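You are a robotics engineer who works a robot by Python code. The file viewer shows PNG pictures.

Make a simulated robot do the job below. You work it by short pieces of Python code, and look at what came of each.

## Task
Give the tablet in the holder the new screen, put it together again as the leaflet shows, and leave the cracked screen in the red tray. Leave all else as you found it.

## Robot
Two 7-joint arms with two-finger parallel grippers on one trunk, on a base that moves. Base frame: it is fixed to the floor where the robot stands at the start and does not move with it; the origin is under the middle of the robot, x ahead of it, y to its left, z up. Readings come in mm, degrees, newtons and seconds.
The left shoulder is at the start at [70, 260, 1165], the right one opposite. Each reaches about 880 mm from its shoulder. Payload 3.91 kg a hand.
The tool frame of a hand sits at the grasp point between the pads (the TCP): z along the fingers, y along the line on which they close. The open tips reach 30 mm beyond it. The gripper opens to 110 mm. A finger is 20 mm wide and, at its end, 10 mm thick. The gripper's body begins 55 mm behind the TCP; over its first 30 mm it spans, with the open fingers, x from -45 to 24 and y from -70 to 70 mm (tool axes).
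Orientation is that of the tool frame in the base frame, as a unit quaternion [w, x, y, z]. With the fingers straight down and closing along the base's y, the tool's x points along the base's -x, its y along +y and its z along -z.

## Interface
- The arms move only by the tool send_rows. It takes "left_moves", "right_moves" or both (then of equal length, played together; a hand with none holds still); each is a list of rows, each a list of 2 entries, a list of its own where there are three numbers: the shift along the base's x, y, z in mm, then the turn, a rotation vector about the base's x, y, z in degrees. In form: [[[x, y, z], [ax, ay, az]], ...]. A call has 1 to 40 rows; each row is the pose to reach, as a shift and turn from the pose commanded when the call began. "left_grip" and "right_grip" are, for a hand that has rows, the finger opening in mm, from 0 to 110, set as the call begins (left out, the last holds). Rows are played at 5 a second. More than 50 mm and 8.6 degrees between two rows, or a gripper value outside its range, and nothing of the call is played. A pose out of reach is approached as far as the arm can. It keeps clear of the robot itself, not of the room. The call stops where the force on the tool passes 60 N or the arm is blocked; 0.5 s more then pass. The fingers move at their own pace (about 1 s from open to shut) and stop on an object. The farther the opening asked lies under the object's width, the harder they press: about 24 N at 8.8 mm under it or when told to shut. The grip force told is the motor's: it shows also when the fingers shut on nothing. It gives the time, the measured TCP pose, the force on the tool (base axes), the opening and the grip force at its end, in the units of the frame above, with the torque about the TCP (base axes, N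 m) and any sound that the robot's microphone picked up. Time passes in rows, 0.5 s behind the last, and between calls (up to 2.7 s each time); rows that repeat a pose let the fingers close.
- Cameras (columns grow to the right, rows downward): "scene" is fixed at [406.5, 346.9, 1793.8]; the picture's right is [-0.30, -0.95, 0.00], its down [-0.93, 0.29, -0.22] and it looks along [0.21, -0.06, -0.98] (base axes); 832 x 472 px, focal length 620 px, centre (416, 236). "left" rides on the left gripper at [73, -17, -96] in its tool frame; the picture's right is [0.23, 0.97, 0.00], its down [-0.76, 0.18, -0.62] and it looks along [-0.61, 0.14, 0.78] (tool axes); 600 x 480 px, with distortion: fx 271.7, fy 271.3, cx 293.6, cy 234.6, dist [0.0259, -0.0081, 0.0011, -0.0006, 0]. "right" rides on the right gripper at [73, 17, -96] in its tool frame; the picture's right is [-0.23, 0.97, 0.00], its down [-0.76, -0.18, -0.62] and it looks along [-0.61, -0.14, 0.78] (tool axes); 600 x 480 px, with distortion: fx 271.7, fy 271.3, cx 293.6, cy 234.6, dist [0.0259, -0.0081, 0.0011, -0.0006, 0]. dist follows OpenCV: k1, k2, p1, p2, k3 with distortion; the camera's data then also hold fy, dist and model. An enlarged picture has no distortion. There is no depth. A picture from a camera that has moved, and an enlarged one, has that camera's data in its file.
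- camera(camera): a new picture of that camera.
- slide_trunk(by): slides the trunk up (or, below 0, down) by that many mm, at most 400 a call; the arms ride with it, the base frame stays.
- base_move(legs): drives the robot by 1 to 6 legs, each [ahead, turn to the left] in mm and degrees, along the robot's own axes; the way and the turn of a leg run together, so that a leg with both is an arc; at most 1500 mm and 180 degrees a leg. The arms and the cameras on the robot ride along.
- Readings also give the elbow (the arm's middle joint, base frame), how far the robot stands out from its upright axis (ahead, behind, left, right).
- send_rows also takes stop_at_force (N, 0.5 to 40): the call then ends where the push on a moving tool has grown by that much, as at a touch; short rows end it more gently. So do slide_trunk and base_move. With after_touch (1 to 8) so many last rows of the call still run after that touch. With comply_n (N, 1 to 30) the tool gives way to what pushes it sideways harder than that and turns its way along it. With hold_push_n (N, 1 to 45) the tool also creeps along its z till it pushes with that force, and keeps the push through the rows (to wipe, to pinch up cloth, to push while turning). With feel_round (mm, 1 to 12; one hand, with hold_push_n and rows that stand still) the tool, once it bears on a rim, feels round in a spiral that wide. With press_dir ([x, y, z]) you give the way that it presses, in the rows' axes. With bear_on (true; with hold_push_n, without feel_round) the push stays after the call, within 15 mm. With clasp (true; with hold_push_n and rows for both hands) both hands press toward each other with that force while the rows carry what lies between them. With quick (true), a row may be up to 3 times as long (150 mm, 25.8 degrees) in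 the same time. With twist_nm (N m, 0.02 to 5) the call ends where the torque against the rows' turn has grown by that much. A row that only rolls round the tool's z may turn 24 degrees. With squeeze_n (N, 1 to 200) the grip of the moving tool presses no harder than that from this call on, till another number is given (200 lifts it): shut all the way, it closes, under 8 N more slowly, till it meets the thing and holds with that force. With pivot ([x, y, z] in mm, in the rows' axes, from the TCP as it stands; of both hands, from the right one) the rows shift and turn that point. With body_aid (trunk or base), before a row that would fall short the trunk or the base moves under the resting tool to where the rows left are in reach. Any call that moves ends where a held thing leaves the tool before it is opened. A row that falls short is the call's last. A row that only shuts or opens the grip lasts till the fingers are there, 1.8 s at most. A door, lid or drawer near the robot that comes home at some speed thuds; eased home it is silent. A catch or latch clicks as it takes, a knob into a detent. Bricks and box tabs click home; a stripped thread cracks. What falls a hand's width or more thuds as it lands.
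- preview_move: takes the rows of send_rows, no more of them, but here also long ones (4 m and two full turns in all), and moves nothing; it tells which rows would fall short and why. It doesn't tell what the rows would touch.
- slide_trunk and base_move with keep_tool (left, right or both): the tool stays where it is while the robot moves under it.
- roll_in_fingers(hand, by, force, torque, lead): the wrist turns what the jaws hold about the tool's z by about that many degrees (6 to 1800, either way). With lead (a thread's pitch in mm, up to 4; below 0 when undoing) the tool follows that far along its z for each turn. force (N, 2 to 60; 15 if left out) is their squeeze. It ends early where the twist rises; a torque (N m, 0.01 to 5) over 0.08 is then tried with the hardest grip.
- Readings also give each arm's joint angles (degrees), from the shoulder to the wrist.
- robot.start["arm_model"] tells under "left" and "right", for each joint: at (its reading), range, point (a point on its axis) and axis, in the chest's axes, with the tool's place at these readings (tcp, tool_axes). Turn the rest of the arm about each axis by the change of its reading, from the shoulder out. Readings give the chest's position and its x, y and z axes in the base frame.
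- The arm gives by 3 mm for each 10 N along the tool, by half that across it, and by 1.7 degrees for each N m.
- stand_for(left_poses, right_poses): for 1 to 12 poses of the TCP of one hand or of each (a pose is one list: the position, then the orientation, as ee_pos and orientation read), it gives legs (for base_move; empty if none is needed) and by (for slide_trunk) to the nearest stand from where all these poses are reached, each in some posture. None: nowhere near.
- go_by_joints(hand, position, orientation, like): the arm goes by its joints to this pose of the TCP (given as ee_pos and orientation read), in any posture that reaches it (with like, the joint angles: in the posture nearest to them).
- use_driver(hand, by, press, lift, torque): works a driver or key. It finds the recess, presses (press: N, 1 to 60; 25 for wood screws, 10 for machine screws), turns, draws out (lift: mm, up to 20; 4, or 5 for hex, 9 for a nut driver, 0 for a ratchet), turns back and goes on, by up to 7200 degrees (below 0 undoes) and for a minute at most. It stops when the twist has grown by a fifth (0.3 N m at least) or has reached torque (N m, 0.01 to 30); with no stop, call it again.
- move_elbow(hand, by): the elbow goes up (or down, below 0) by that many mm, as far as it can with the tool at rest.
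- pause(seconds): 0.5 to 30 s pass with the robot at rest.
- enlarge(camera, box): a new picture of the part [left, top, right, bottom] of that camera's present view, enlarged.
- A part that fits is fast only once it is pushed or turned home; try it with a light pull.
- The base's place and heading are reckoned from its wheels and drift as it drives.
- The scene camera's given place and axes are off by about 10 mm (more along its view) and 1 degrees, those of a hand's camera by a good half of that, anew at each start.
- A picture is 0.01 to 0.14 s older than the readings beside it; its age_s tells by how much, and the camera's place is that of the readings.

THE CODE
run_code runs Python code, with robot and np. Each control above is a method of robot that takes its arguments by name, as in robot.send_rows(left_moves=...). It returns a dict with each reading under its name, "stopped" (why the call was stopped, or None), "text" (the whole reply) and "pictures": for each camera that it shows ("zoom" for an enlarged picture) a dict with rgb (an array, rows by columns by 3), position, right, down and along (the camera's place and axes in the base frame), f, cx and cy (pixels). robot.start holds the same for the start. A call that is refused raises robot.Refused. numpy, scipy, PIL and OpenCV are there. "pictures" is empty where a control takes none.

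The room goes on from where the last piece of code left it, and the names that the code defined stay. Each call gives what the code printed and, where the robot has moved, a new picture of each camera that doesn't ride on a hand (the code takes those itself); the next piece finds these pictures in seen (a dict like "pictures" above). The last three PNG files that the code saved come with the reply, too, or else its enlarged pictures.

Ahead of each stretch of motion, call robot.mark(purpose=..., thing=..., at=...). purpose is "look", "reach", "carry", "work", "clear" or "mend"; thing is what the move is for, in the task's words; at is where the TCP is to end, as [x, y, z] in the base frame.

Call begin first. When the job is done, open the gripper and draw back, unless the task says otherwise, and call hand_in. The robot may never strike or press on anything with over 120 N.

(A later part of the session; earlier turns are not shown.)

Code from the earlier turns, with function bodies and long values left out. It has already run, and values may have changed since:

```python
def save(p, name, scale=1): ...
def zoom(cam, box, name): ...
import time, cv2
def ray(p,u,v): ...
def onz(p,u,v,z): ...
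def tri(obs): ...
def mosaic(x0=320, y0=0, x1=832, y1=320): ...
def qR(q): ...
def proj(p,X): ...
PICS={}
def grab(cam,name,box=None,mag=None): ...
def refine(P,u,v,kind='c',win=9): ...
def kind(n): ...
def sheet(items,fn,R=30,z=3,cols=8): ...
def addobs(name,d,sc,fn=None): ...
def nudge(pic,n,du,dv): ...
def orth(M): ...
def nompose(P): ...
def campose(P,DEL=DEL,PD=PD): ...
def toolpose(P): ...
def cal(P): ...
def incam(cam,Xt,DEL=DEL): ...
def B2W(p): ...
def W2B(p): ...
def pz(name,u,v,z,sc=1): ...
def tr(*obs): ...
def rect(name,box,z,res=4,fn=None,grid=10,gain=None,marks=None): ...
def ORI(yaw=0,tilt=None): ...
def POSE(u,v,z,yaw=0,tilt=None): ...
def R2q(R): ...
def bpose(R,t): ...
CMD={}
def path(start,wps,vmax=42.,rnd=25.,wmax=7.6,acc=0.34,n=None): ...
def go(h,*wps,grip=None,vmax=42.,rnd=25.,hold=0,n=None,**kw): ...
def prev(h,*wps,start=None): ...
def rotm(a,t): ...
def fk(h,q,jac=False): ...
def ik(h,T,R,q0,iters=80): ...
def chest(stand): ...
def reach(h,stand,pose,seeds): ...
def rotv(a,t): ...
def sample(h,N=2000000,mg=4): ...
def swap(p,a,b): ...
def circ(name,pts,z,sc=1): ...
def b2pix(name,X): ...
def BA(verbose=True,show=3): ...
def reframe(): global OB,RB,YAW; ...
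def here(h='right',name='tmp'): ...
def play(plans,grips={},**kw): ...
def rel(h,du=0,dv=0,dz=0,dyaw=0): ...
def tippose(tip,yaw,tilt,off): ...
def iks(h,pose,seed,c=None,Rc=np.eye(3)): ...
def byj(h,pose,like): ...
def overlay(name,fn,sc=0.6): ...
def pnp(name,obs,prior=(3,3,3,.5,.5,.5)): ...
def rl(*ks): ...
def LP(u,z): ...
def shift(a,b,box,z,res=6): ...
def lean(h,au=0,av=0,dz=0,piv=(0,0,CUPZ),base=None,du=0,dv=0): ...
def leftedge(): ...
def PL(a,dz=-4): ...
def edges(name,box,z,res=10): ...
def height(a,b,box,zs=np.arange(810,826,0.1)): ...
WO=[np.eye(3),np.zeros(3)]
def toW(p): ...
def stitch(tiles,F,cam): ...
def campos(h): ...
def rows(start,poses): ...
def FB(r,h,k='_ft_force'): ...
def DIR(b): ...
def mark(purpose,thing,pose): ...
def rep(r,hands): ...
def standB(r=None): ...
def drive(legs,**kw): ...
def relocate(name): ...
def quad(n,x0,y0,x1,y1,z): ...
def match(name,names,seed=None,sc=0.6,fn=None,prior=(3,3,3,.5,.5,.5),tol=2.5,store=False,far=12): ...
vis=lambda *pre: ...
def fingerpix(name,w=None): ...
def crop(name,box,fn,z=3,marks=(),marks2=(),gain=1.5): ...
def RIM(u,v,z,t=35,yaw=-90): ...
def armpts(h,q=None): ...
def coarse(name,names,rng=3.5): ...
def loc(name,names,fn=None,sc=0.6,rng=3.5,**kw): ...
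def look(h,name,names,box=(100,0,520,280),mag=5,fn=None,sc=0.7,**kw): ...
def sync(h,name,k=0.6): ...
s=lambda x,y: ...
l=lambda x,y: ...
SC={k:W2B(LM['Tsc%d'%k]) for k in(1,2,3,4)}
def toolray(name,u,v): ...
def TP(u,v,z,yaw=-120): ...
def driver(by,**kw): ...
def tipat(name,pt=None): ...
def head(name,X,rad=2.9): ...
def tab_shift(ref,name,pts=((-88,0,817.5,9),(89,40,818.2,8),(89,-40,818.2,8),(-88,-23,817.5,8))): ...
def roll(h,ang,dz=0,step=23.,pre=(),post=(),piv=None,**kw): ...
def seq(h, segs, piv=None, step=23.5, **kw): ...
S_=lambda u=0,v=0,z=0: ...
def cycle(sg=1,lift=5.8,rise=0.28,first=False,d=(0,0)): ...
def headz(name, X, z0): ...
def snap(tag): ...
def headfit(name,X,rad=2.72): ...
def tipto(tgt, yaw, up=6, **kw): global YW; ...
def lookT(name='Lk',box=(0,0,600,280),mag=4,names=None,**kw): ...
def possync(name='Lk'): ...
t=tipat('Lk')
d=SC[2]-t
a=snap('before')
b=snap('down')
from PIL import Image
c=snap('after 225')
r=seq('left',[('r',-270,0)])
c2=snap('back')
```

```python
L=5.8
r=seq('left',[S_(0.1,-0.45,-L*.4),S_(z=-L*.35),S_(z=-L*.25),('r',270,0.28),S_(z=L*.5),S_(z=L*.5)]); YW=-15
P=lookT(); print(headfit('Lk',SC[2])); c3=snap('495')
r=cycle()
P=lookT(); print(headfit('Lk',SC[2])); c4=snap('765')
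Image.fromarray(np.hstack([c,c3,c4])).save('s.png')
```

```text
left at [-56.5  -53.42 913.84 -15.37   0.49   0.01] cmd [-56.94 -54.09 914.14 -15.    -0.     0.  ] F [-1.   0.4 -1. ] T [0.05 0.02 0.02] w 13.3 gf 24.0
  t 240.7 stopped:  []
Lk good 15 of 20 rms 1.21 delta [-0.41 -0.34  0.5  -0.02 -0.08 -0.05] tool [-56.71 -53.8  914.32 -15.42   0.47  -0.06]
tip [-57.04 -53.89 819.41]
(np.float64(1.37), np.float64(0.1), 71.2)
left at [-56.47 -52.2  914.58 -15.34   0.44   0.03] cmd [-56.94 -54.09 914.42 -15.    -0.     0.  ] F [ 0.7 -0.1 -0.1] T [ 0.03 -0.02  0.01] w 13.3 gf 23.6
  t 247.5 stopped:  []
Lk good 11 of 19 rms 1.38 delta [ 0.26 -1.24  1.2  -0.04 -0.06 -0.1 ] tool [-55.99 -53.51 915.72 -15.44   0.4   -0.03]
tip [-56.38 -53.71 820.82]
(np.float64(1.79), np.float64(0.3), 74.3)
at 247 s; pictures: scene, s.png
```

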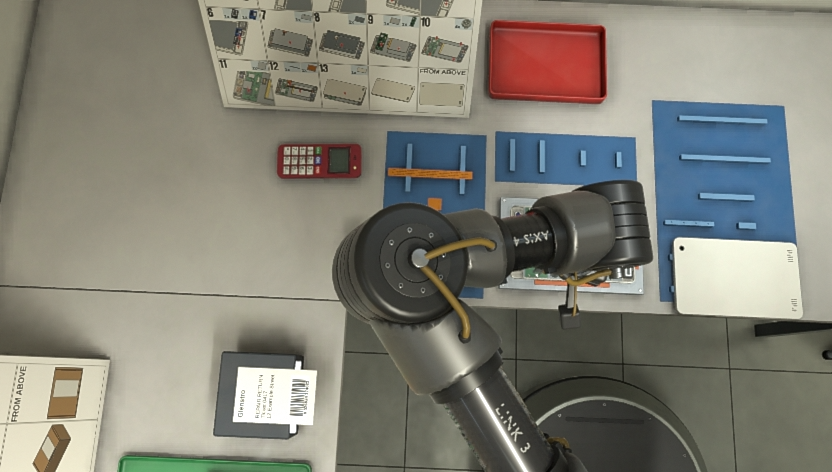

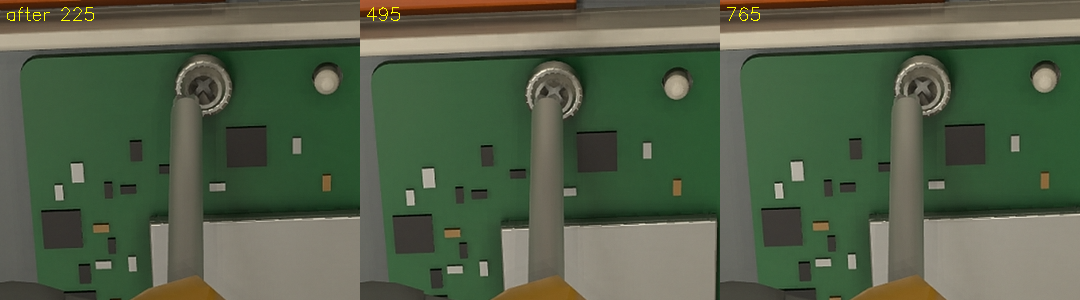

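```python
ims=[]
for k in range(3):
    r=cycle(); P=lookT(); print('HEAD',headfit('Lk',SC[2])); ims.append(snap(str(765+270*(k+1))))
    if r['stopped']: break
Image.fromarray(np.hstack(ims)).save('s.png')
```

```text
left at [-55.92 -53.85 915.05 -15.44   0.5    0.07] cmd [-56.94 -54.09 914.7  -15.    -0.     0.  ] F [-0.3 -0.5 -0.5] T [-0.03 -0.   -0.01] w 13.3 gf 24.3
  t 254.0 stopped:  []
Lk good 14 of 20 rms 1.26 delta [-0.07  0.31 -0.16 -0.06 -0.08 -0.08] tool [-55.75 -53.65 914.81 -15.52   0.43  -0.01]
tip [-56.17 -53.79 819.9 ]
HEAD (np.float64(2.33), np.float64(0.0), 63.7)
left at [-57.33 -52.97 914.76 -15.41   0.5    0.01] cmd [-56.94 -54.09 914.98 -15.    -0.     0.  ] F [0.6 0.1 0.3] T [ 0.01 -0.04 -0.01] w 13.3 gf 24.2
  t 260.8 stopped:  []
Lk good 11 of 18 rms 0.89 delta [ 0.73 -0.21  0.41 -0.02 -0.05 -0.07] tool [-56.42 -53.22 915.14 -15.48   0.48  -0.04]
tip [-56.81 -53.28 820.24]
HEAD (np.float64(2.5), np.float64(0.1), 82.8)
left at [-57.22 -52.21 915.42 -15.41   0.62  -0.17] cmd [-56.94 -54.09 915.26 -15.    -0.     0.  ] F [-0.4  1.   0. ] T [ 0.02 -0.03  0.  ] w 13.3 gf 23.5
  t 267.3 stopped:  []
Lk good 13 of 17 rms 1.22 delta [-0.36 -0.57  2.2  -0.12  0.06 -0.34] tool [-57.22 -53.02 917.45 -15.75   0.49  -0.12]
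tip [-57.48 -53.06 822.54]
HEAD (np.float64(3.83), np.float64(0.9), 76.4)
at 267 s; pictures: scene, s.png
```

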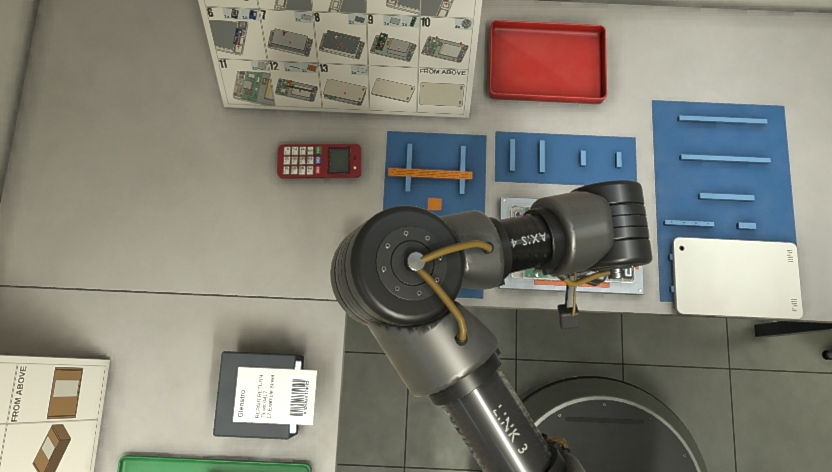

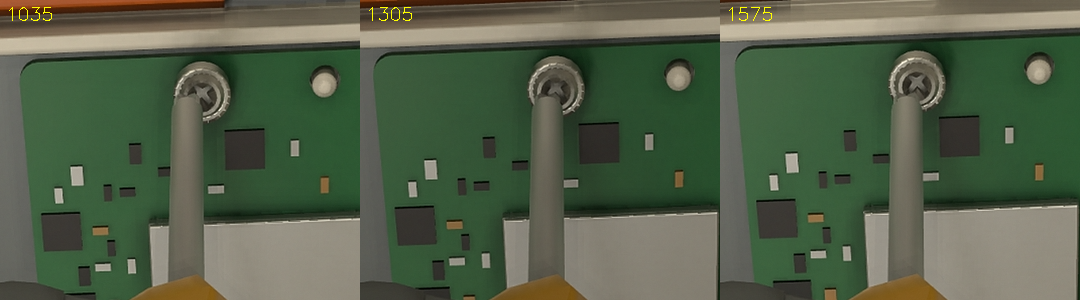

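```python
def rise_in(imgs):
    ref=imgs[0]; g0=cv2.cvtColor(ref,cv2.COLOR_RGB2GRAY).astype(np.float32); out=[]
    for im in imgs:
        g=cv2.cvtColor(im,cv2.COLOR_RGB2GRAY).astype(np.float32)
        def mt(box):
            x0,y0,x1,y1=box; T=g0[y0:y1,x0:x1]; m=18; S=g[max(0,y0-m):y1+m,max(0,x0-m):min(g.shape[1],x1+m)]
            R=cv2.matchTemplate(cv2.resize(S,None,fx=4,fy=4,interpolation=cv2.INTER_CUBIC),cv2.resize(T,None,fx=4,fy=4,interpolation=cv2.INTER_CUBIC),cv2.TM_CCOEFF_NORMED); _,v,_,l=cv2.minMaxLoc(R)
            return np.array([l[0]/4+max(0,x0-m)-x0,l[1]/4+max(0,y0-m)-y0]),v
        a,va=mt((215,120,310,175)); p,vp=mt((308,58,345,100)); 
        # ring fit
        r_=cv2.GaussianBlur(im[...,0].astype(np.float32),(0,0),1); best=(-1e9,)
        an=np.radians(np.linspace(-30,150,60))
        for cx in np.arange(185,220,.5):
            for cy in np.arange(72,104,.5):
                f=lambda rr: cv2.remap(r_,(cx+rr*np.cos(an-np.radians(0))).astype(np.float32)[None],(cy+rr*1.0*np.sin(an)).astype(np.float32)[None],cv2.INTER_LINEAR)[0][:36]
                s=(f(26.5)-f(30.5)).mean()
                if s>best[0]: best=(s,cx,cy)
        out.append((a,p,best)); print(a,p,best[1:],np.array(best[1:])-(a+p)/2)
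rise_in([c,c3,c4]+ims)
Image.fromarray(cv2.resize(np.hstack([x[40:140,150:260] for x in [c,c3,c4]+ims]),None,fx=2.4,fy=2.4,interpolation=cv2.INTER_CUBIC)).save('s.png')
```

```text
[0. 0.] [0. 0.] (np.float64(202.0), np.float64(86.0)) [202.  86.]
[-9.75  5.  ] [-10.     5.25] (np.float64(192.5), np.float64(92.0)) [202.38  86.88]
[-1.75 -2.  ] [-1.75 -1.75] (np.float64(200.5), np.float64(87.0)) [202.25  88.88]
[-2.    2.75] [-2.25  3.  ] (np.float64(200.5), np.float64(93.0)) [202.62  90.12]
[-7.75 -3.5 ] [-8.  -3.5] (np.float64(194.5), np.float64(87.5)) [202.38  91.  ]
[ -7.5  -10.25] [ -7.75 -10.  ] (np.float64(195.5), np.float64(82.0)) [203.12  92.12]
at 267 s; pictures: s.png
```

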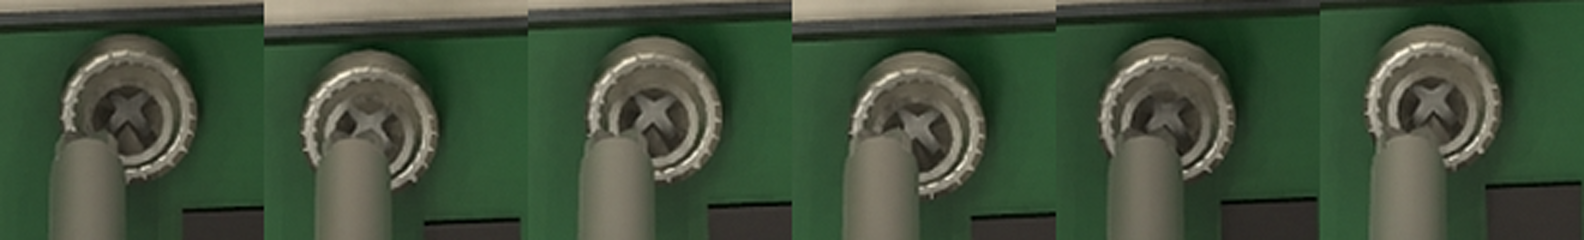

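```python
r=cycle(rise=0.1); P=lookT(); ims.append(snap('1845'))
rise_in([c]+ims)
Image.fromarray(cv2.resize(np.hstack([x[40:140,150:260] for x in [c]+ims]),None,fx=2.4,fy=2.4,interpolation=cv2.INTER_CUBIC)).save('s.png')
```

```text
left at [-54.07 -51.75 915.44 -15.44   0.26   0.15] cmd [-56.94 -54.09 915.36 -15.    -0.     0.  ] F [ 0.3  0.  -0.7] T [ 0.01  0.   -0.03] w 13.3 gf 24.1
  t 274.0 stopped:  []
Lk good 14 of 18 rms 1.35 delta [-1.49 -0.99  1.16 -0.09  0.08 -0.12] tool [-55.54 -52.9  916.48 -15.55   0.17   0.23]
tip [-56.38 -53.47 821.58]
[0. 0.] [0. 0.] (np.float64(202.0), np.float64(86.0)) [202.  86.]
[-2.    2.75] [-2.25  3.  ] (np.float64(200.5), np.float64(93.0)) [202.62  90.12]
[-7.75 -3.5 ] [-8.  -3.5] (np.float64(194.5), np.float64(87.5)) [202.38  91.  ]
[ -7.5  -10.25] [ -7.75 -10.  ] (np.float64(195.5), np.float64(82.0)) [203.12  92.12]
[ 1.5 -6.5] [ 1.75 -6.75] (np.float64(203.5), np.float64(86.0)) [201.88  92.62]
at 274 s; pictures: scene, s.png
```

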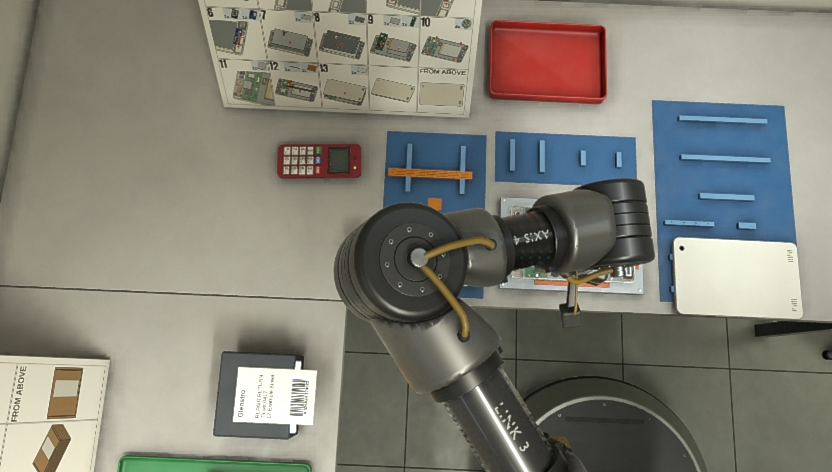

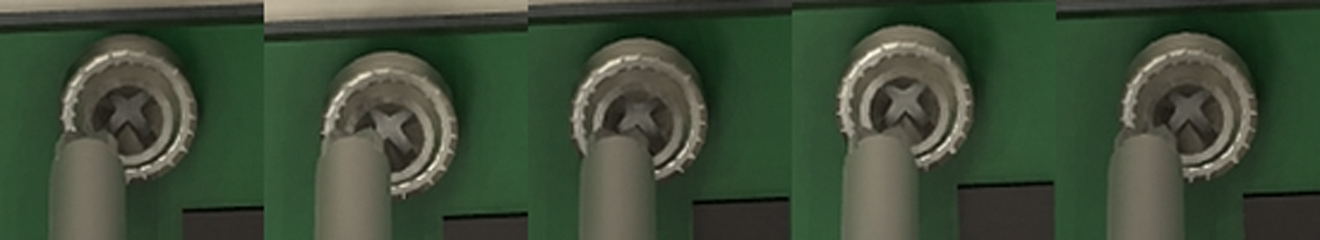

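```python
possync()
tg=SC[4]+[0,0,3.5]
mark('reach','screw 4 of the midframe',TP(*tg,-240))
r=tipto(tg,-240,up=6)
P=lookT(); print(SC[4]-tipat('Lk')); a=snap('over 4'); Image.fromarray(a).save('s.png')
```

```text
refused row 1 steps farther than a row can; nothing moved
left at [ 59.97 -55.39 913.68 119.76  -0.33   0.3 ] cmd [ 61.46 -54.89 915.27 120.    -0.    -0.  ] F [-0.3 -0.4 -0.6] T [-0.02 -0.02 -0.02] w 13.3 gf 23.9
  t 277.4 stopped:  []
[109.1, 21.0, -116.2, 122.4, -64.8, 5.6, -51.7]
Lk good 12 of 19 rms 1.26 delta [ 0.92  0.09  0.68 -0.05 -0.09 -0.05] tool [ 60.99 -55.33 914.31 119.71  -0.37   0.21]
tip [ 61.57 -55.65 819.41]
[ 0.82  1.06 -2.53]
at 277 s; pictures: scene, s.png
```

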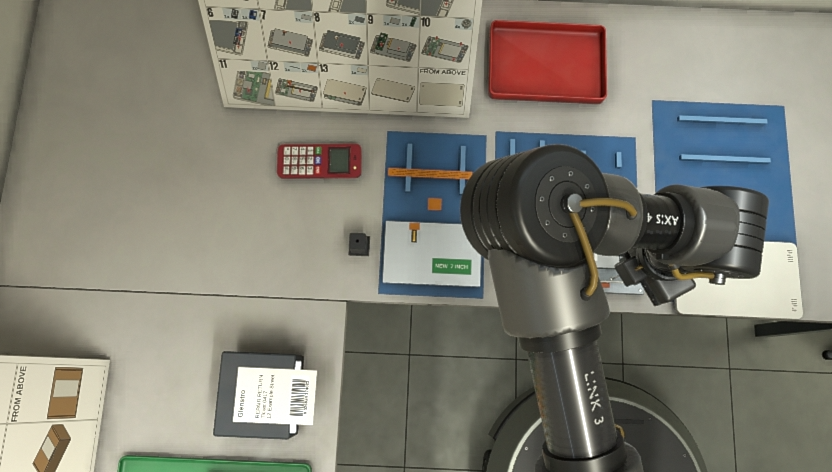

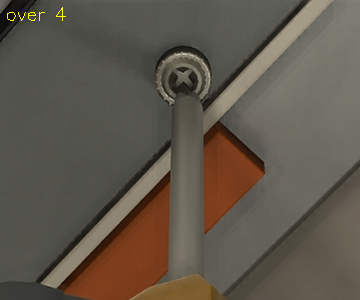

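```python
possync(); d=SC[4]-tipat('Lk')
robot.mark(purpose='work',thing='screw 4 of the midframe',at=[float(round(x,1)) for x in WO[0].T@(CMD['left'][0]-WO[1])])
r=seq('left',[S_(d[0],d[1],-0.6),S_(z=-1.4),S_(z=-2.0),S_(z=-2.0),S_(z=-1.6)])
P=lookT(); b=snap('down')
Image.fromarray(np.hstack([a,b])).save('s.png')
```

```text
left at [ 60.91 -54.43 910.03 119.84  -0.32   0.26] cmd [ 61.46 -54.89 906.71 120.    -0.    -0.  ] F [-0.8  0.1  6.2] T [ 0.02  0.1  -0.01] w 13.3 gf 23.8
  t 278.8 stopped:  []
Lk good 13 of 18 rms 1.38 delta [ 0.32 -0.19 -0.03 -0.06 -0.05 -0.09] tool [ 61.23 -54.64 910.02 119.75  -0.38   0.22]
tip [ 61.79 -54.97 815.11]
at 279 s; pictures: scene, s.png
```

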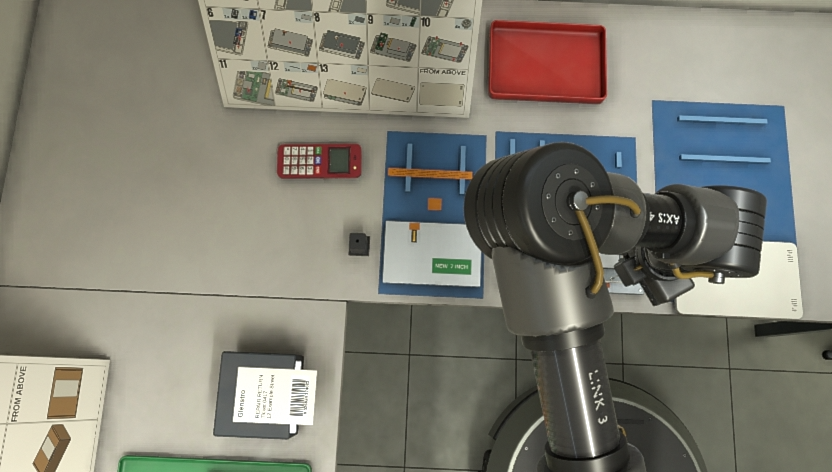

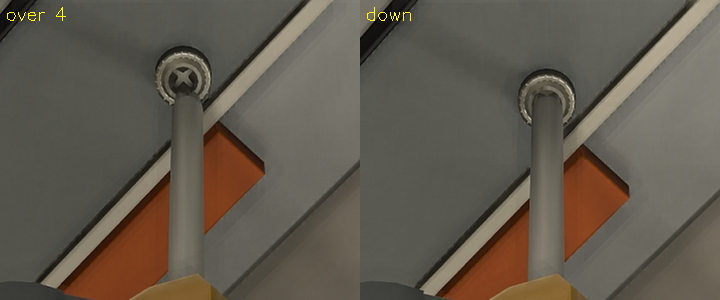

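```python
r=seq('left',[('r',210,0.22),S_(z=2.9),S_(z=2.9)]); YW=-30
P=lookT(); c=snap('210'); I4=[c]; print(r['left_joint angles'])
r=seq('left',[('r',-270,0)]); YW=-300
P=lookT(); c2=snap('back'); print(SC[4]-tipat('Lk'),headfit('Lk',SC[4])); print(r['left_joint angles'])
Image.fromarray(np.hstack([c,c2])).save('s.png')
```

```text
left at [ 63.32 -53.56 912.83 -30.39   0.68   0.04] cmd [ 63.03 -53.87 912.73 -30.     0.     0.  ] F [-0.5 -0.5 -1.3] T [-0.03  0.01  0.  ] w 13.3 gf 24.1
  t 281.7 stopped:  []
Lk good 13 of 17 rms 0.82 delta [-2.59 -0.48 -0.08  0.1  -0.51 -0.28] tool [ 61.93 -53.98 913.08 -30.67   0.78  -0.47]
tip [ 62.05 -53.41 818.18]
[106.4, 21.8, -112.6, 122.5, -68.3, 3.7, 158.2]
left at [ 61.09 -52.91 913.06  59.78   0.26   0.45] cmd [ 61.66 -53.94 912.73  60.    -0.     0.  ] F [0.8 0.6 0. ] T [ 0.   -0.03  0.02] w 13.3 gf 24.0
  t 284.7 stopped:  []
Lk good 9 of 14 rms 1.09 delta [ 1.03 -0.86 -0.16 -0.01 -0.02 -0.14] tool [ 62.21 -53.61 912.87  59.64   0.25   0.43]
tip [ 62.22 -53.86 817.97]
[ 0.16 -0.73 -1.1 ] (np.float64(0.26), np.float64(-0.3), 70.7)
[113.1, 18.3, -123.1, 122.5, -57.8, 5.4, -110.7]
at 285 s; pictures: scene, s.png
```

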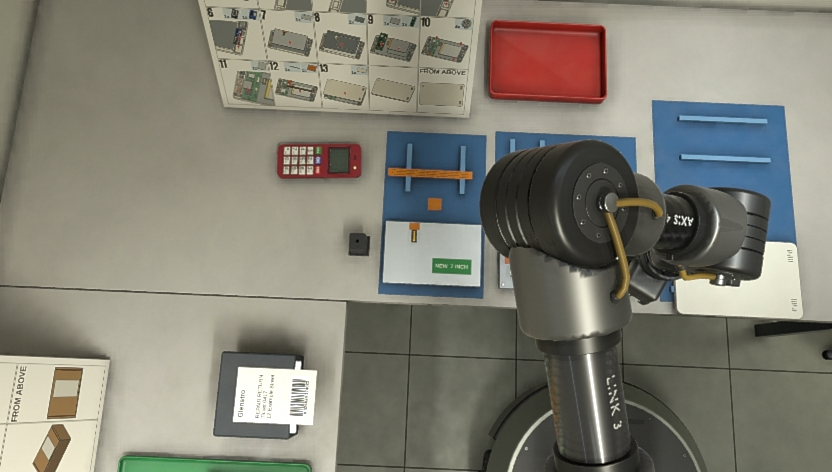

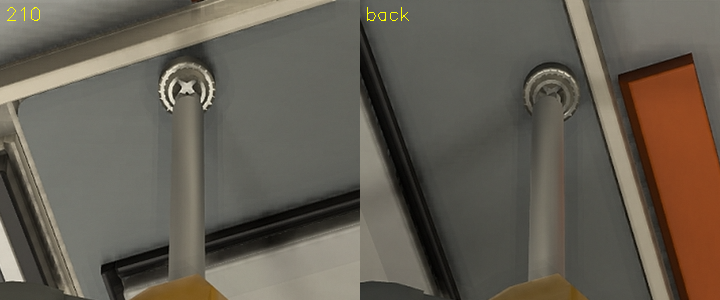

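```python
L=5.8
r=seq('left',[S_(0.1,-0.55,-L*.4),S_(z=-L*.35),S_(z=-L*.25),('r',270,0.25),S_(z=3.1),S_(z=3.1)]); YW=-30
I4.append(snap('480'))
for k in range(2):
    r=cycle(lift=6.2,rise=0.25); I4.append(snap(str(480+270*(k+1))))
    if r['stopped']: break
P=lookT()
def rise2(imgs,boxes,c0,rad=28.5,rng=14):
    g0=cv2.cvtColor(imgs[0],cv2.COLOR_RGB2GRAY).astype(np.float32)
    for im in imgs:
        g=cv2.cvtColor(im,cv2.COLOR_RGB2GRAY).astype(np.float32); sh=[]
        for x0,y0,x1,y1 in boxes:
            T=g0[y0:y1,x0:x1]; m=22; S=g[max(0,y0-m):y1+m,max(0,x0-m):min(g.shape[1],x1+m)]
            R=cv2.matchTemplate(cv2.resize(S,None,fx=4,fy=4,interpolation=cv2.INTER_CUBIC),cv2.resize(T,None,fx=4,fy=4,interpolation=cv2.INTER_CUBIC),cv2.TM_CCOEFF_NORMED); _,v,_,l=cv2.minMaxLoc(R)
            sh.append([l[0]/4+max(0,x0-m)-x0,l[1]/4+max(0,y0-m)-y0])
        s0=np.mean(sh,0); r_=cv2.GaussianBlur(im[...,0].astype(np.float32),(0,0),1)
        an=np.radians(np.r_[np.linspace(-40,40,20),np.linspace(140,220,20)]); X,Y=np.meshgrid(c0[0]+s0[0]+np.arange(-6,6,.25),c0[1]+s0[1]+np.arange(-5,rng,.25))
        f=lambda rr: cv2.remap(r_,(X.reshape(-1,1)+rr*np.cos(an)).astype(np.float32),(Y.reshape(-1,1)+rr*np.sin(an)).astype(np.float32),cv2.INTER_LINEAR)
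        s=(f(rad-2)-f(rad+2)).mean(1); i=s.argmax(); print(np.round(sh,1).tolist(),'head',np.array([X.ravel()[i],Y.ravel()[i]])-s0,round(float(s[i]),1))
rise2(I4,[(22,80,60,125),(85,245,135,277)],(187,88),rad=27)
Image.fromarray(np.hstack(I4)).save('s.png')
```

```text
left at [ 63.55 -53.85 912.86 -30.67   0.36  -0.02] cmd [ 63.13 -54.42 913.38 -30.     0.     0.  ] F [-0.   0.3 -0.5] T [ 0.01 -0.03  0.02] w 13.3 gf 23.6
  t 288.9 stopped:  []
left at [ 63.66 -55.33 913.28 -30.31   0.67   0.15] cmd [ 63.13 -54.42 913.63 -30.     0.     0.  ] F [-0.   0.9  0.4] T [ 0.02 -0.    0.  ] w 13.3 gf 23.8
  t 295.4 stopped:  []
left at [ 63.39 -54.81 913.18 -30.45   0.56   0.07] cmd [ 63.13 -54.42 913.88 -30.     0.     0.  ] F [0.2 0.6 0. ] T [-0.02 -0.03 -0.04] w 13.3 gf 23.9
  t 301.9 stopped:  []
Lk good 15 of 17 rms 1.01 delta [-2.96  0.31  1.    0.15 -0.82 -0.26] tool [ 62.11 -54.35 914.7  -30.7    0.72  -0.75]
tip [ 62.69 -53.88 819.8 ]
[[0.0, 0.0], [0.0, 0.0]] head [186.25  88.75] 116.6
[[21.2, -7.0], [6.8, -2.8]] head [181.    91.25] 30.9
[[2.8, 7.0], [1.5, 6.2]] head [185.75  92.5 ] 105.7
[[19.2, -7.0], [6.0, -3.2]] head [181.    94.75] 81.9
at 302 s; pictures: scene, s.png
```

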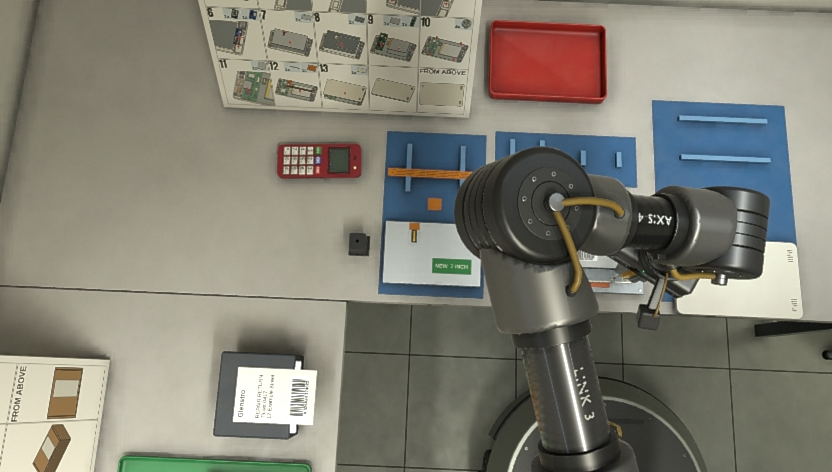

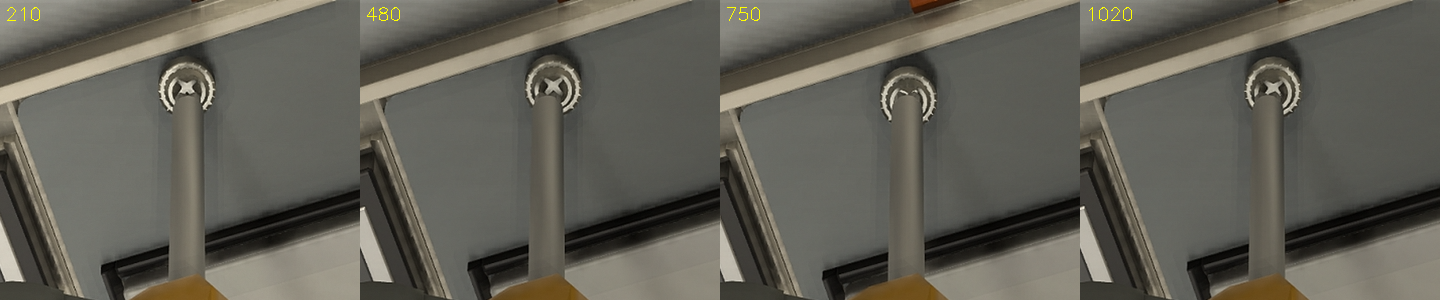

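```python
for k in range(3):
    r=cycle(lift=6.2,rise=0.25); I4.append(snap(str(1020+270*(k+1))))
    if r['stopped']: break
P=lookT()
rise2(I4,[(2,92,34,122),(85,245,135,277)],(187,88),rad=27)
Image.fromarray(cv2.resize(np.hstack([x[35:135,140:240] for x in I4]),None,fx=2.2,fy=2.2,interpolation=cv2.INTER_CUBIC)).save('s.png')
```

```text
left at [ 63.17 -54.64 913.59 -30.38   0.59   0.13] cmd [ 63.13 -54.42 914.13 -30.     0.     0.  ] F [ 0.1 -0.5 -0.7] T [-0.01 -0.   -0.01] w 13.3 gf 23.7
  t 308.4 stopped:  []
left at [ 62.61 -54.23 913.55 -30.42   0.59  -0.04] cmd [ 63.13 -54.42 914.38 -30.     0.     0.  ] F [ 0.2  0.5 -0.2] T [-0.02 -0.03 -0.02] w 13.3 gf 24.0
  t 315.1 stopped:  []
left at [ 63.5  -54.07 914.11 -30.49   0.51   0.05] cmd [ 63.13 -54.42 914.63 -30.     0.     0.  ] F [ 0.3 -0.8 -0.8] T [0.   0.02 0.01] w 13.3 gf 23.9
  t 321.8 stopped:  []
Lk good 14 of 18 rms 0.9 delta [-3.19 -0.35  1.17  0.19 -0.74 -0.26] tool [ 61.87 -54.21 915.83 -30.75   0.7   -0.7 ]
tip [ 62.36 -53.77 820.92]
[[0.0, 0.0], [0.0, 0.0]] head [186.25  88.75] 116.6
[[6.8, -2.5], [6.8, -2.8]] head [186.    89.75] 101.8
[[2.2, 7.2], [1.5, 6.2]] head [186.    92.25] 105.8
[[6.5, -3.0], [6.0, -3.2]] head [186.25  92.75] 100.1
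[[3.0, -6.2], [2.2, -6.2]] head [186.    94.25] 102.0
[[5.0, 4.0], [4.0, 2.5]] head [183.75  96.75] 99.1
[[4.2, -7.2], [3.5, -8.0]] head [183.5  94.5] 108.8
at 322 s; pictures: scene, s.png
```

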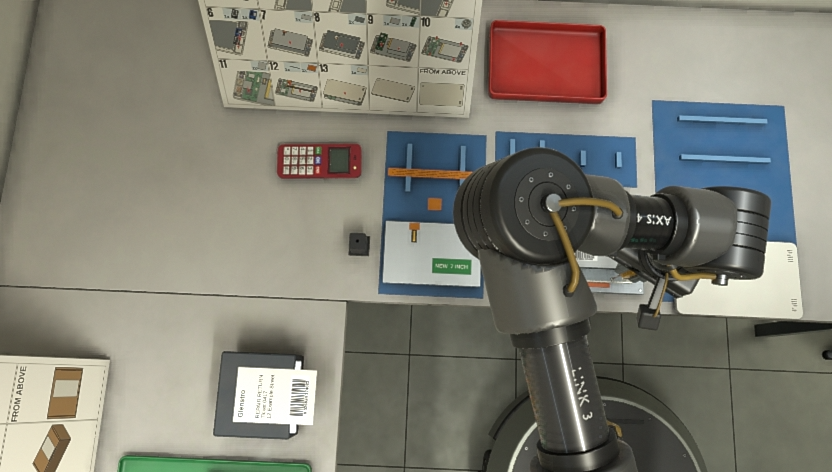

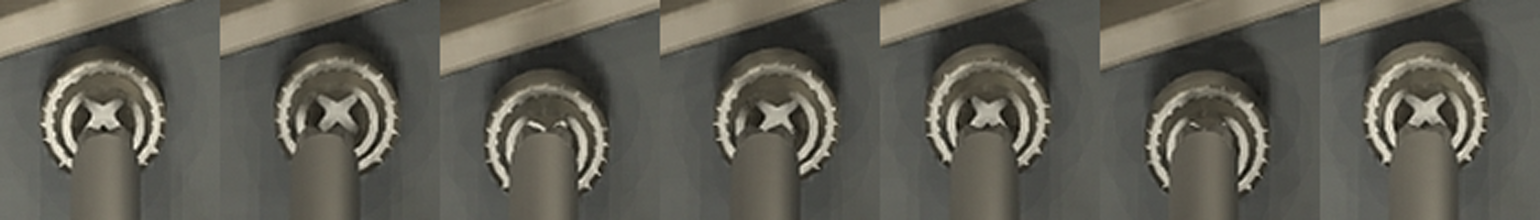

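```python
possync()
tg=SC[3]+[0.6,0.6,4.0]
mark('reach','screw 3 of the midframe',TP(*tg,-240))
r=tipto(tg,-240,up=8,quick=True)
P=lookT(); print(SC[3]-tipat('Lk')); a=snap('over 3'); Image.fromarray(a).save('s.png')
```

```text
left at [ 62.59  52.97 916.15 119.72  -0.29   0.52] cmd [ 62.16  54.92 915.8  120.    -0.    -0.  ] F [-0.6  0.5  0.2] T [-0.03  0.02 -0.04] w 13.3 gf 24.2
  t 324.7 stopped:  []
[112.0, 13.9, -127.9, 97.2, -56.1, 17.6, -69.0]
Lk good 13 of 15 rms 1.53 delta [ 0.74  1.15 -0.54  0.02 -0.03 -0.08] tool [ 63.32  54.23 915.56 119.64  -0.26   0.48]
tip [ 63.45  54.09 820.65]
[-0.96  0.53 -3.75]
at 325 s; pictures: scene, s.png
```

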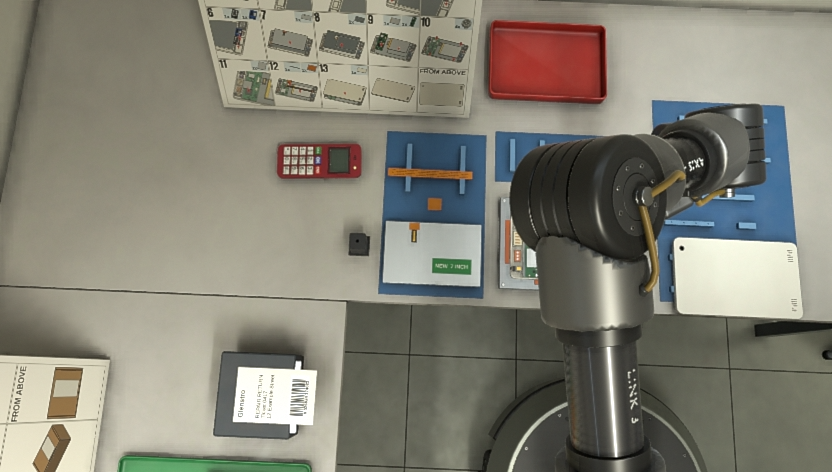

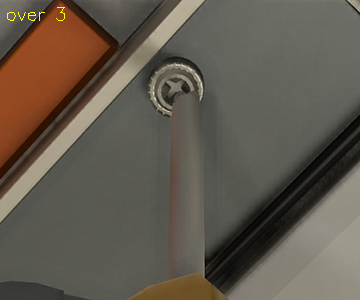

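```python
print(headfit('Lk',SC[3]))
P=grab('left','Lz',box=[255,130,335,194],mag=8) if False else None
rect('Lk',(SC[3][0]-6,SC[3][1]-6,SC[3][0]+6,SC[3][1]+6),816.9,60,'r.png') if False else None
```

```text
(name, box, z, res=4, fn=None, grid=10, gain=None, marks=None)
(name, u, v, z, sc=1)
(np.float64(-0.29), np.float64(-0.1), 78.5)
at 325 s; pictures: none, as the robot has not moved
```

```python
t=tipat('Lk')
rect('Lk',(SC[3][0]-6,SC[3][1]-6,SC[3][0]+6,SC[3][1]+6),816.9,50,'r.png',grid=2,marks=[SC[3],t])
rect('Lk',(SC[3][0]-6,SC[3][1]-6,SC[3][0]+6,SC[3][1]+6),815.4,50,'r2.png',grid=2,marks=[SC[3],t])
Image.fromarray(np.hstack([np.array(Image.open('r.png')),np.array(Image.open('r2.png'))])).save('r.png'); import os; os.remove('r2.png')
```

```text
at 325 s; pictures: r.png
```

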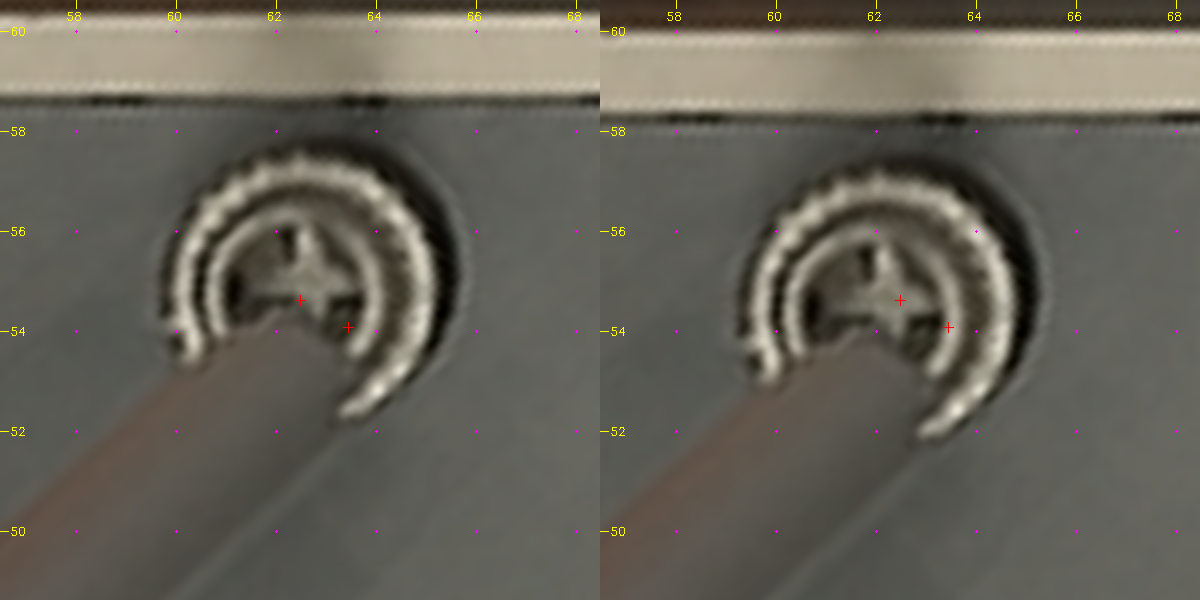

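```python
possync(); d=SC[3]-tipat('Lk')
robot.mark(purpose='work',thing='screw 3 of the midframe',at=[float(round(x,1)) for x in WO[0].T@(CMD['left'][0]-WO[1])])
r=seq('left',[S_(d[0],d[1],-1.0),S_(z=-1.8),S_(z=-2.3),S_(z=-2.1),S_(z=-1.6)])
P=lookT(); b=snap('down')
Image.fromarray(np.hstack([a,b])).save('s.png')
```

```text
left at [ 60.68  54.61 909.74 119.73  -0.11   0.56] cmd [ 61.56  54.32 906.75 120.    -0.    -0.  ] F [-0.1 -1.   9.7] T [-0.1   0.04 -0.03] w 13.3 gf 24.3
  t 326.0 stopped:  []
Lk good 11 of 15 rms 1.53 delta [ 1.17 -0.42  0.35  0.01 -0.02  0.02] tool [ 61.89  54.19 910.07 119.75  -0.11   0.54]
tip [ 61.91  54.31 815.17]
at 326 s; pictures: scene, s.png
```

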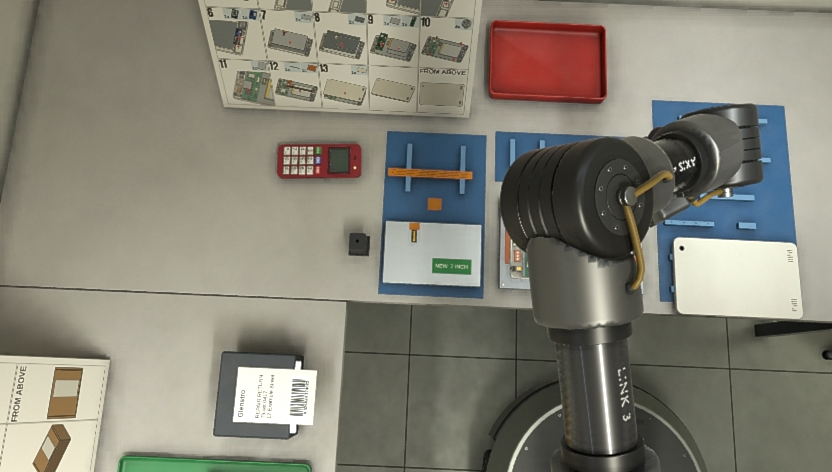

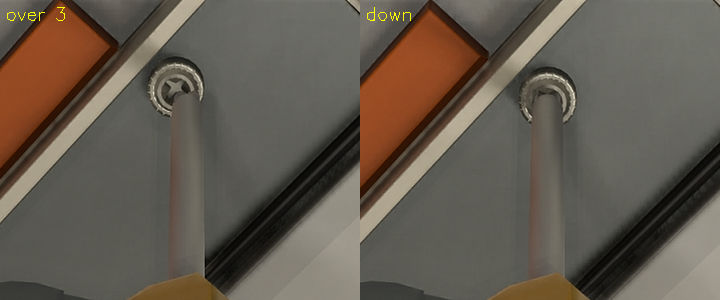

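```python
r=seq('left',[('r',225,0.22),S_(z=3.1),S_(z=3.1)]); YW=-15
c=snap('225'); I3=[c]; print(r['left_joint angles'])
r=seq('left',[('r',-270,0)]); YW=-285
P=lookT(); c2=snap('back'); print(SC[3]-tipat('Lk'),headfit('Lk',SC[3])); print(r['left_joint angles'])
Image.fromarray(np.hstack([c,c2])).save('s.png')
```

```text
left at [ 63.59  56.46 912.32 -15.44   0.4    0.14] cmd [ 62.92  55.49 913.17 -15.    -0.     0.  ] F [0.3 0.1 0. ] T [ 0.03  0.   -0.01] w 13.3 gf 23.9
  t 329.1 stopped:  []
[103.5, 18.4, -112.4, 95.0, -71.0, 10.7, 150.7]
left at [ 61.55  55.8  910.75  74.62  -0.02   0.5 ] cmd [ 61.62  55.06 913.17  75.    -0.    -0.  ] F [-0.7  0.1 -0.2] T [ 0.01  0.01 -0.01] w 13.3 gf 24.2
  t 332.1 stopped:  []
Lk good 12 of 17 rms 1.27 delta [ 0.13 -1.06  1.69  0.   -0.01 -0.1 ] tool [ 61.7   54.89 912.43  74.52  -0.01   0.49]
tip [ 61.75  54.42 817.53]
[ 0.74  0.2  -0.63] (np.float64(0.89), np.float64(-0.15), 74.2)
[111.4, 14.2, -127.5, 97.2, -56.5, 16.7, -114.4]
at 332 s; pictures: scene, s.png
```

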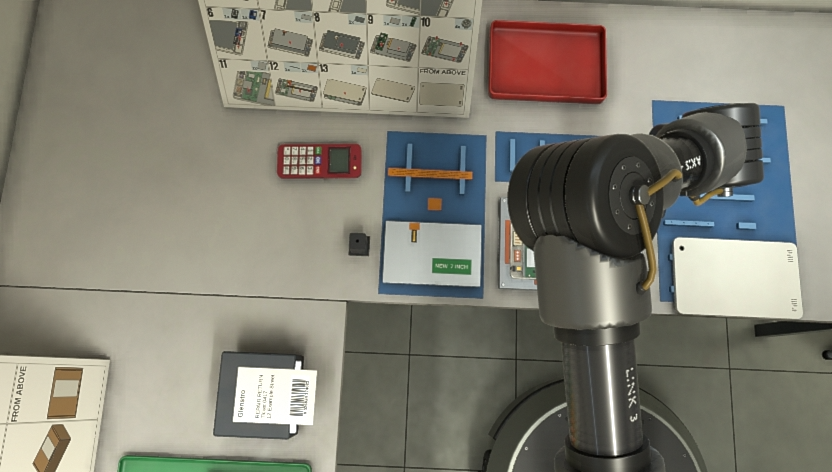

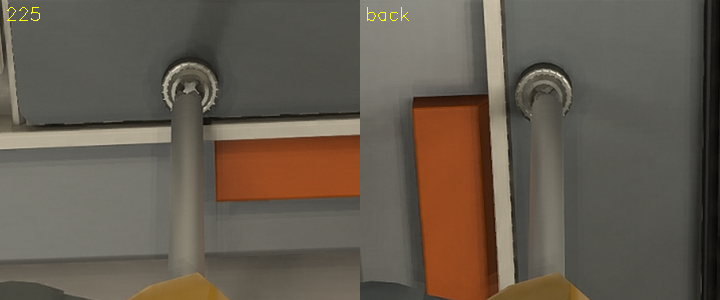

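```python
L=6.0
r=seq('left',[S_(0.3,0.3,-L*.4),S_(z=-L*.35),S_(z=-L*.25),('r',270,0.25),S_(z=3.5),S_(z=3.5)]); YW=-15
I3.append(snap('495'))
for k in range(2):
    r=cycle(lift=7,rise=0.27); I3.append(snap(str(495+270*(k+1))))
    if r['stopped']: break
rise2(I3,[(200,125,260,215),(4,100,40,150)],(190,88),rad=27)
Image.fromarray(np.hstack(I3)).save('s.png')
```

```text
left at [ 62.67  55.53 913.63 -15.42   0.41  -0.02] cmd [ 63.22  55.79 914.42 -15.    -0.     0.  ] F [-0.2 -0.3 -0.4] T [-0.   -0.02  0.01] w 13.3 gf 23.9
  t 336.1 stopped:  []
left at [ 62.49  56.34 915.62 -15.63   0.47  -0.16] cmd [ 63.22  55.79 914.69 -15.    -0.     0.  ] F [ 0.5  0.6 -0.3] T [-0.02 -0.03  0.03] w 13.3 gf 23.8
  t 342.6 stopped:  []
left at [ 63.21  55.22 913.15 -15.53   0.35   0.1 ] cmd [ 63.22  55.79 914.96 -15.    -0.     0.  ] F [ 0.1 -0.2 -0.6] T [ 0.05  0.04 -0.02] w 13.3 gf 23.5
  t 349.2 stopped:  []
[[0.0, 0.0], [0.0, 0.0]] head [189.5   88.75] 80.7
[[3.2, -5.8], [3.2, -6.0]] head [189.5  90. ] 88.3
[[2.8, -10.8], [3.0, -10.8]] head [189.    91.25] 95.1
[[0.5, -3.8], [0.0, -3.8]] head [188.75  92.75] 89.5
at 349 s; pictures: scene, s.png
```

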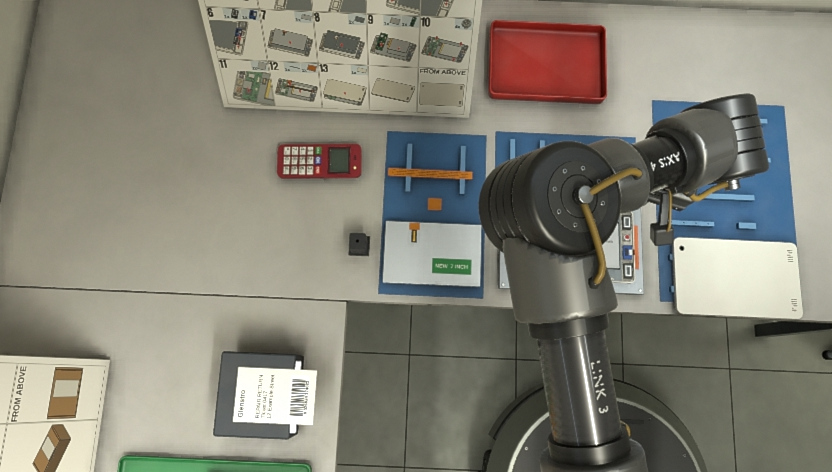

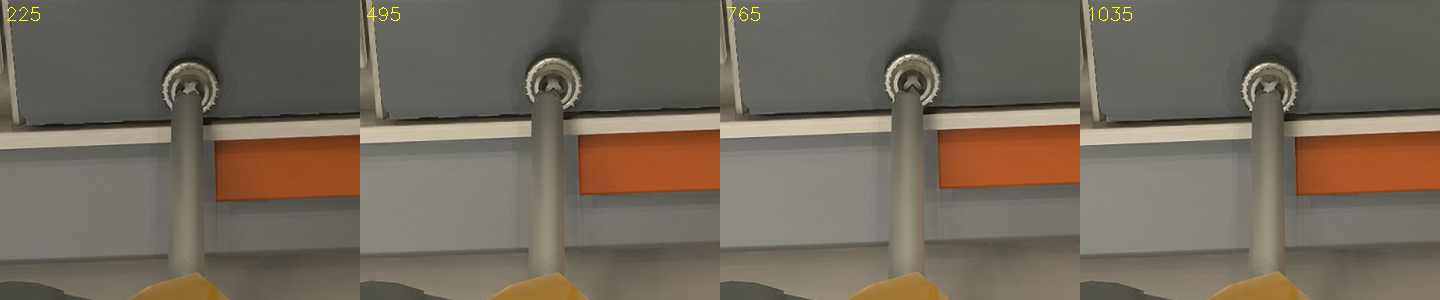

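```python
for k in range(2):
    r=cycle(lift=7,rise=0.27); I3.append(snap(str(1035+270*(k+1))))
    if r['stopped']: break
rise2(I3,[(200,125,260,215),(4,100,40,150)],(190,88),rad=27)
P=lookT()
Image.fromarray(cv2.resize(np.hstack([x[35:135,140:240] for x in I3]),None,fx=2.4,fy=2.4,interpolation=cv2.INTER_CUBIC)).save('s.png')
```

```text
left at [ 64.17  56.37 913.43 -15.39   0.63   0.04] cmd [ 63.22  55.79 915.23 -15.    -0.     0.  ] F [-0.1  0.4  0.5] T [-0.01  0.02  0.01] w 13.3 gf 24.1
  t 356.0 stopped:  []
left at [ 62.67  56.91 915.82 -15.47   0.23  -0.21] cmd [ 63.22  55.79 915.5  -15.    -0.     0.  ] F [ 0.7  0.1 -0.8] T [0.01 0.01 0.02] w 13.3 gf 23.8
  t 362.5 stopped:  []
[[0.0, 0.0], [0.0, 0.0]] head [189.5   88.75] 80.7
[[3.2, -5.8], [3.2, -6.0]] head [189.5  90. ] 88.3
[[2.8, -10.8], [3.0, -10.8]] head [189.    91.25] 95.1
[[0.5, -3.8], [0.0, -3.8]] head [188.75  92.75] 89.5
[[-2.5, -11.5], [-3.5, -12.5]] head [188.25  94.5 ] 83.1
[[2.5, -7.8], [2.0, -8.5]] head [188.75  94.  ] 89.1
Lk good 12 of 12 rms 1.42 delta [ 0.13 -0.63 -1.4   0.01 -0.05  0.1 ] tool [ 62.74  56.3  914.42 -15.36   0.24  -0.25]
tip [ 62.71  55.83 819.52]
at 362 s; pictures: scene, s.png
```

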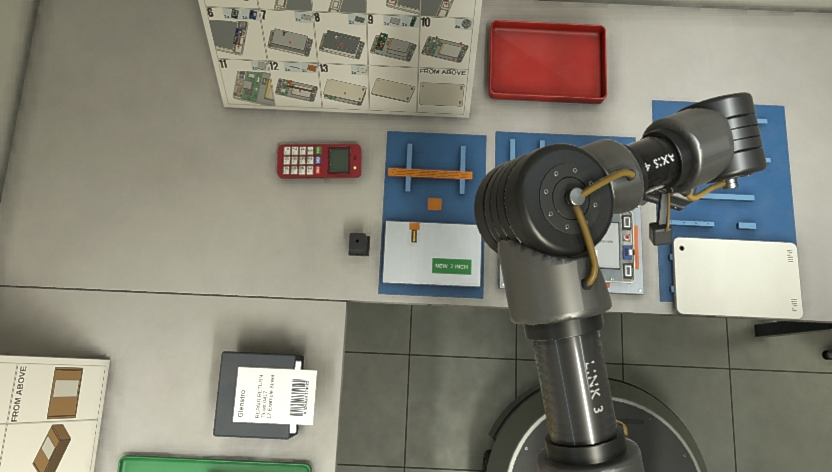

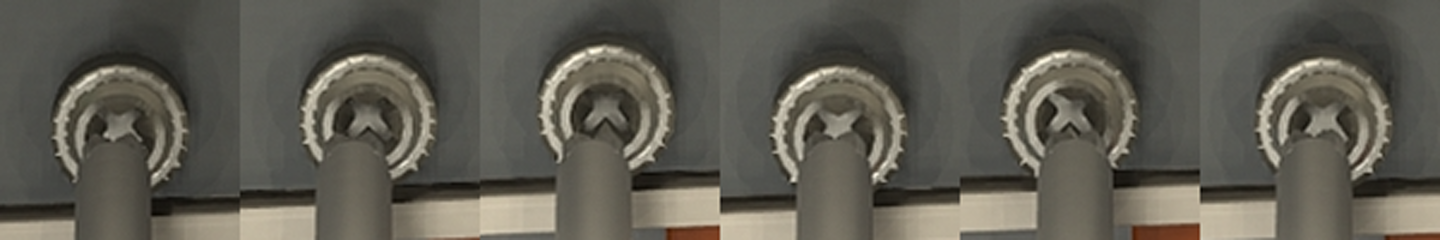

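```python
print([(k,v['rgb'].shape[:2]) for k,v in PICS.items()])
import glob; print(sorted(glob.glob('*.png')))
z=robot.enlarge(camera='scene',box=[195,0,485,125])['pictures']['zoom']['rgb']; print(z.shape); Image.fromarray(z).save('z.png')
```

```text
[('S0', (2148, 3852)), ('R0', (1430, 2370)), ('L0', (1430, 2370)), ('R1', (1351, 2368)), ('R1z', (479, 600)), ('R2', (955, 1197)), ('R3', (1311, 2368)), ('tmp', (480, 600)), ('now', (480, 600)), ('L1', (1004, 597)), ('L2', (1311, 2368)), ('L3', (1311, 2368)), ('R4', (1192, 2369)), ('S4', (691, 960)), ('S5', (469, 828)), ('L4', (1192, 1981)), ('S6', (721, 1860)), ('L5', (1489, 2473)), ('R5', (892, 1780)), ('L6', (1192, 2369)), ('L7', (1389, 2085)), ('L8', (1389, 2085)), ('L9', (1112, 1670)), ('L10', (1112, 1670)), ('R6', (1112, 2370)), ('L11', (1389, 2085)), ('R7', (1192, 2369)), ('L12', (1192, 2369)), ('L13', (798, 1901)), ('S7', (691, 960)), ('L14', (1390, 2376)), ('L15', (1189, 2084)), ('L16', (1668, 2500)), ('R8', (1788, 2966)), ('L17', (1192, 2369)), ('L18', (956, 2369)), ('S8', (691, 960)), ('L19', (1191, 1903)), ('L20', (956, 2136)), ('L21', (1391, 2377)), ('L22', (1391, 2377)), ('L23', (1391, 2377)), ('L24', (895, 1889)), ('S9', (691, 960)), ('L25', (895, 1889)), ('L26', (895, 1889)), ('L27', (895, 1889)), ('L28', (1190, 2176)), ('L29', (895, 1889)), ('L30', (1190, 2176)), ('Lk', (1112, 2370)), ('Lk2', (1190, 2176))]
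['a.png', 'a2.png', 'a4.png', 'b.png', 'c.png', 'r.png', 's.png']
(472, 832, 3)
at 362 s; pictures: z.png
```

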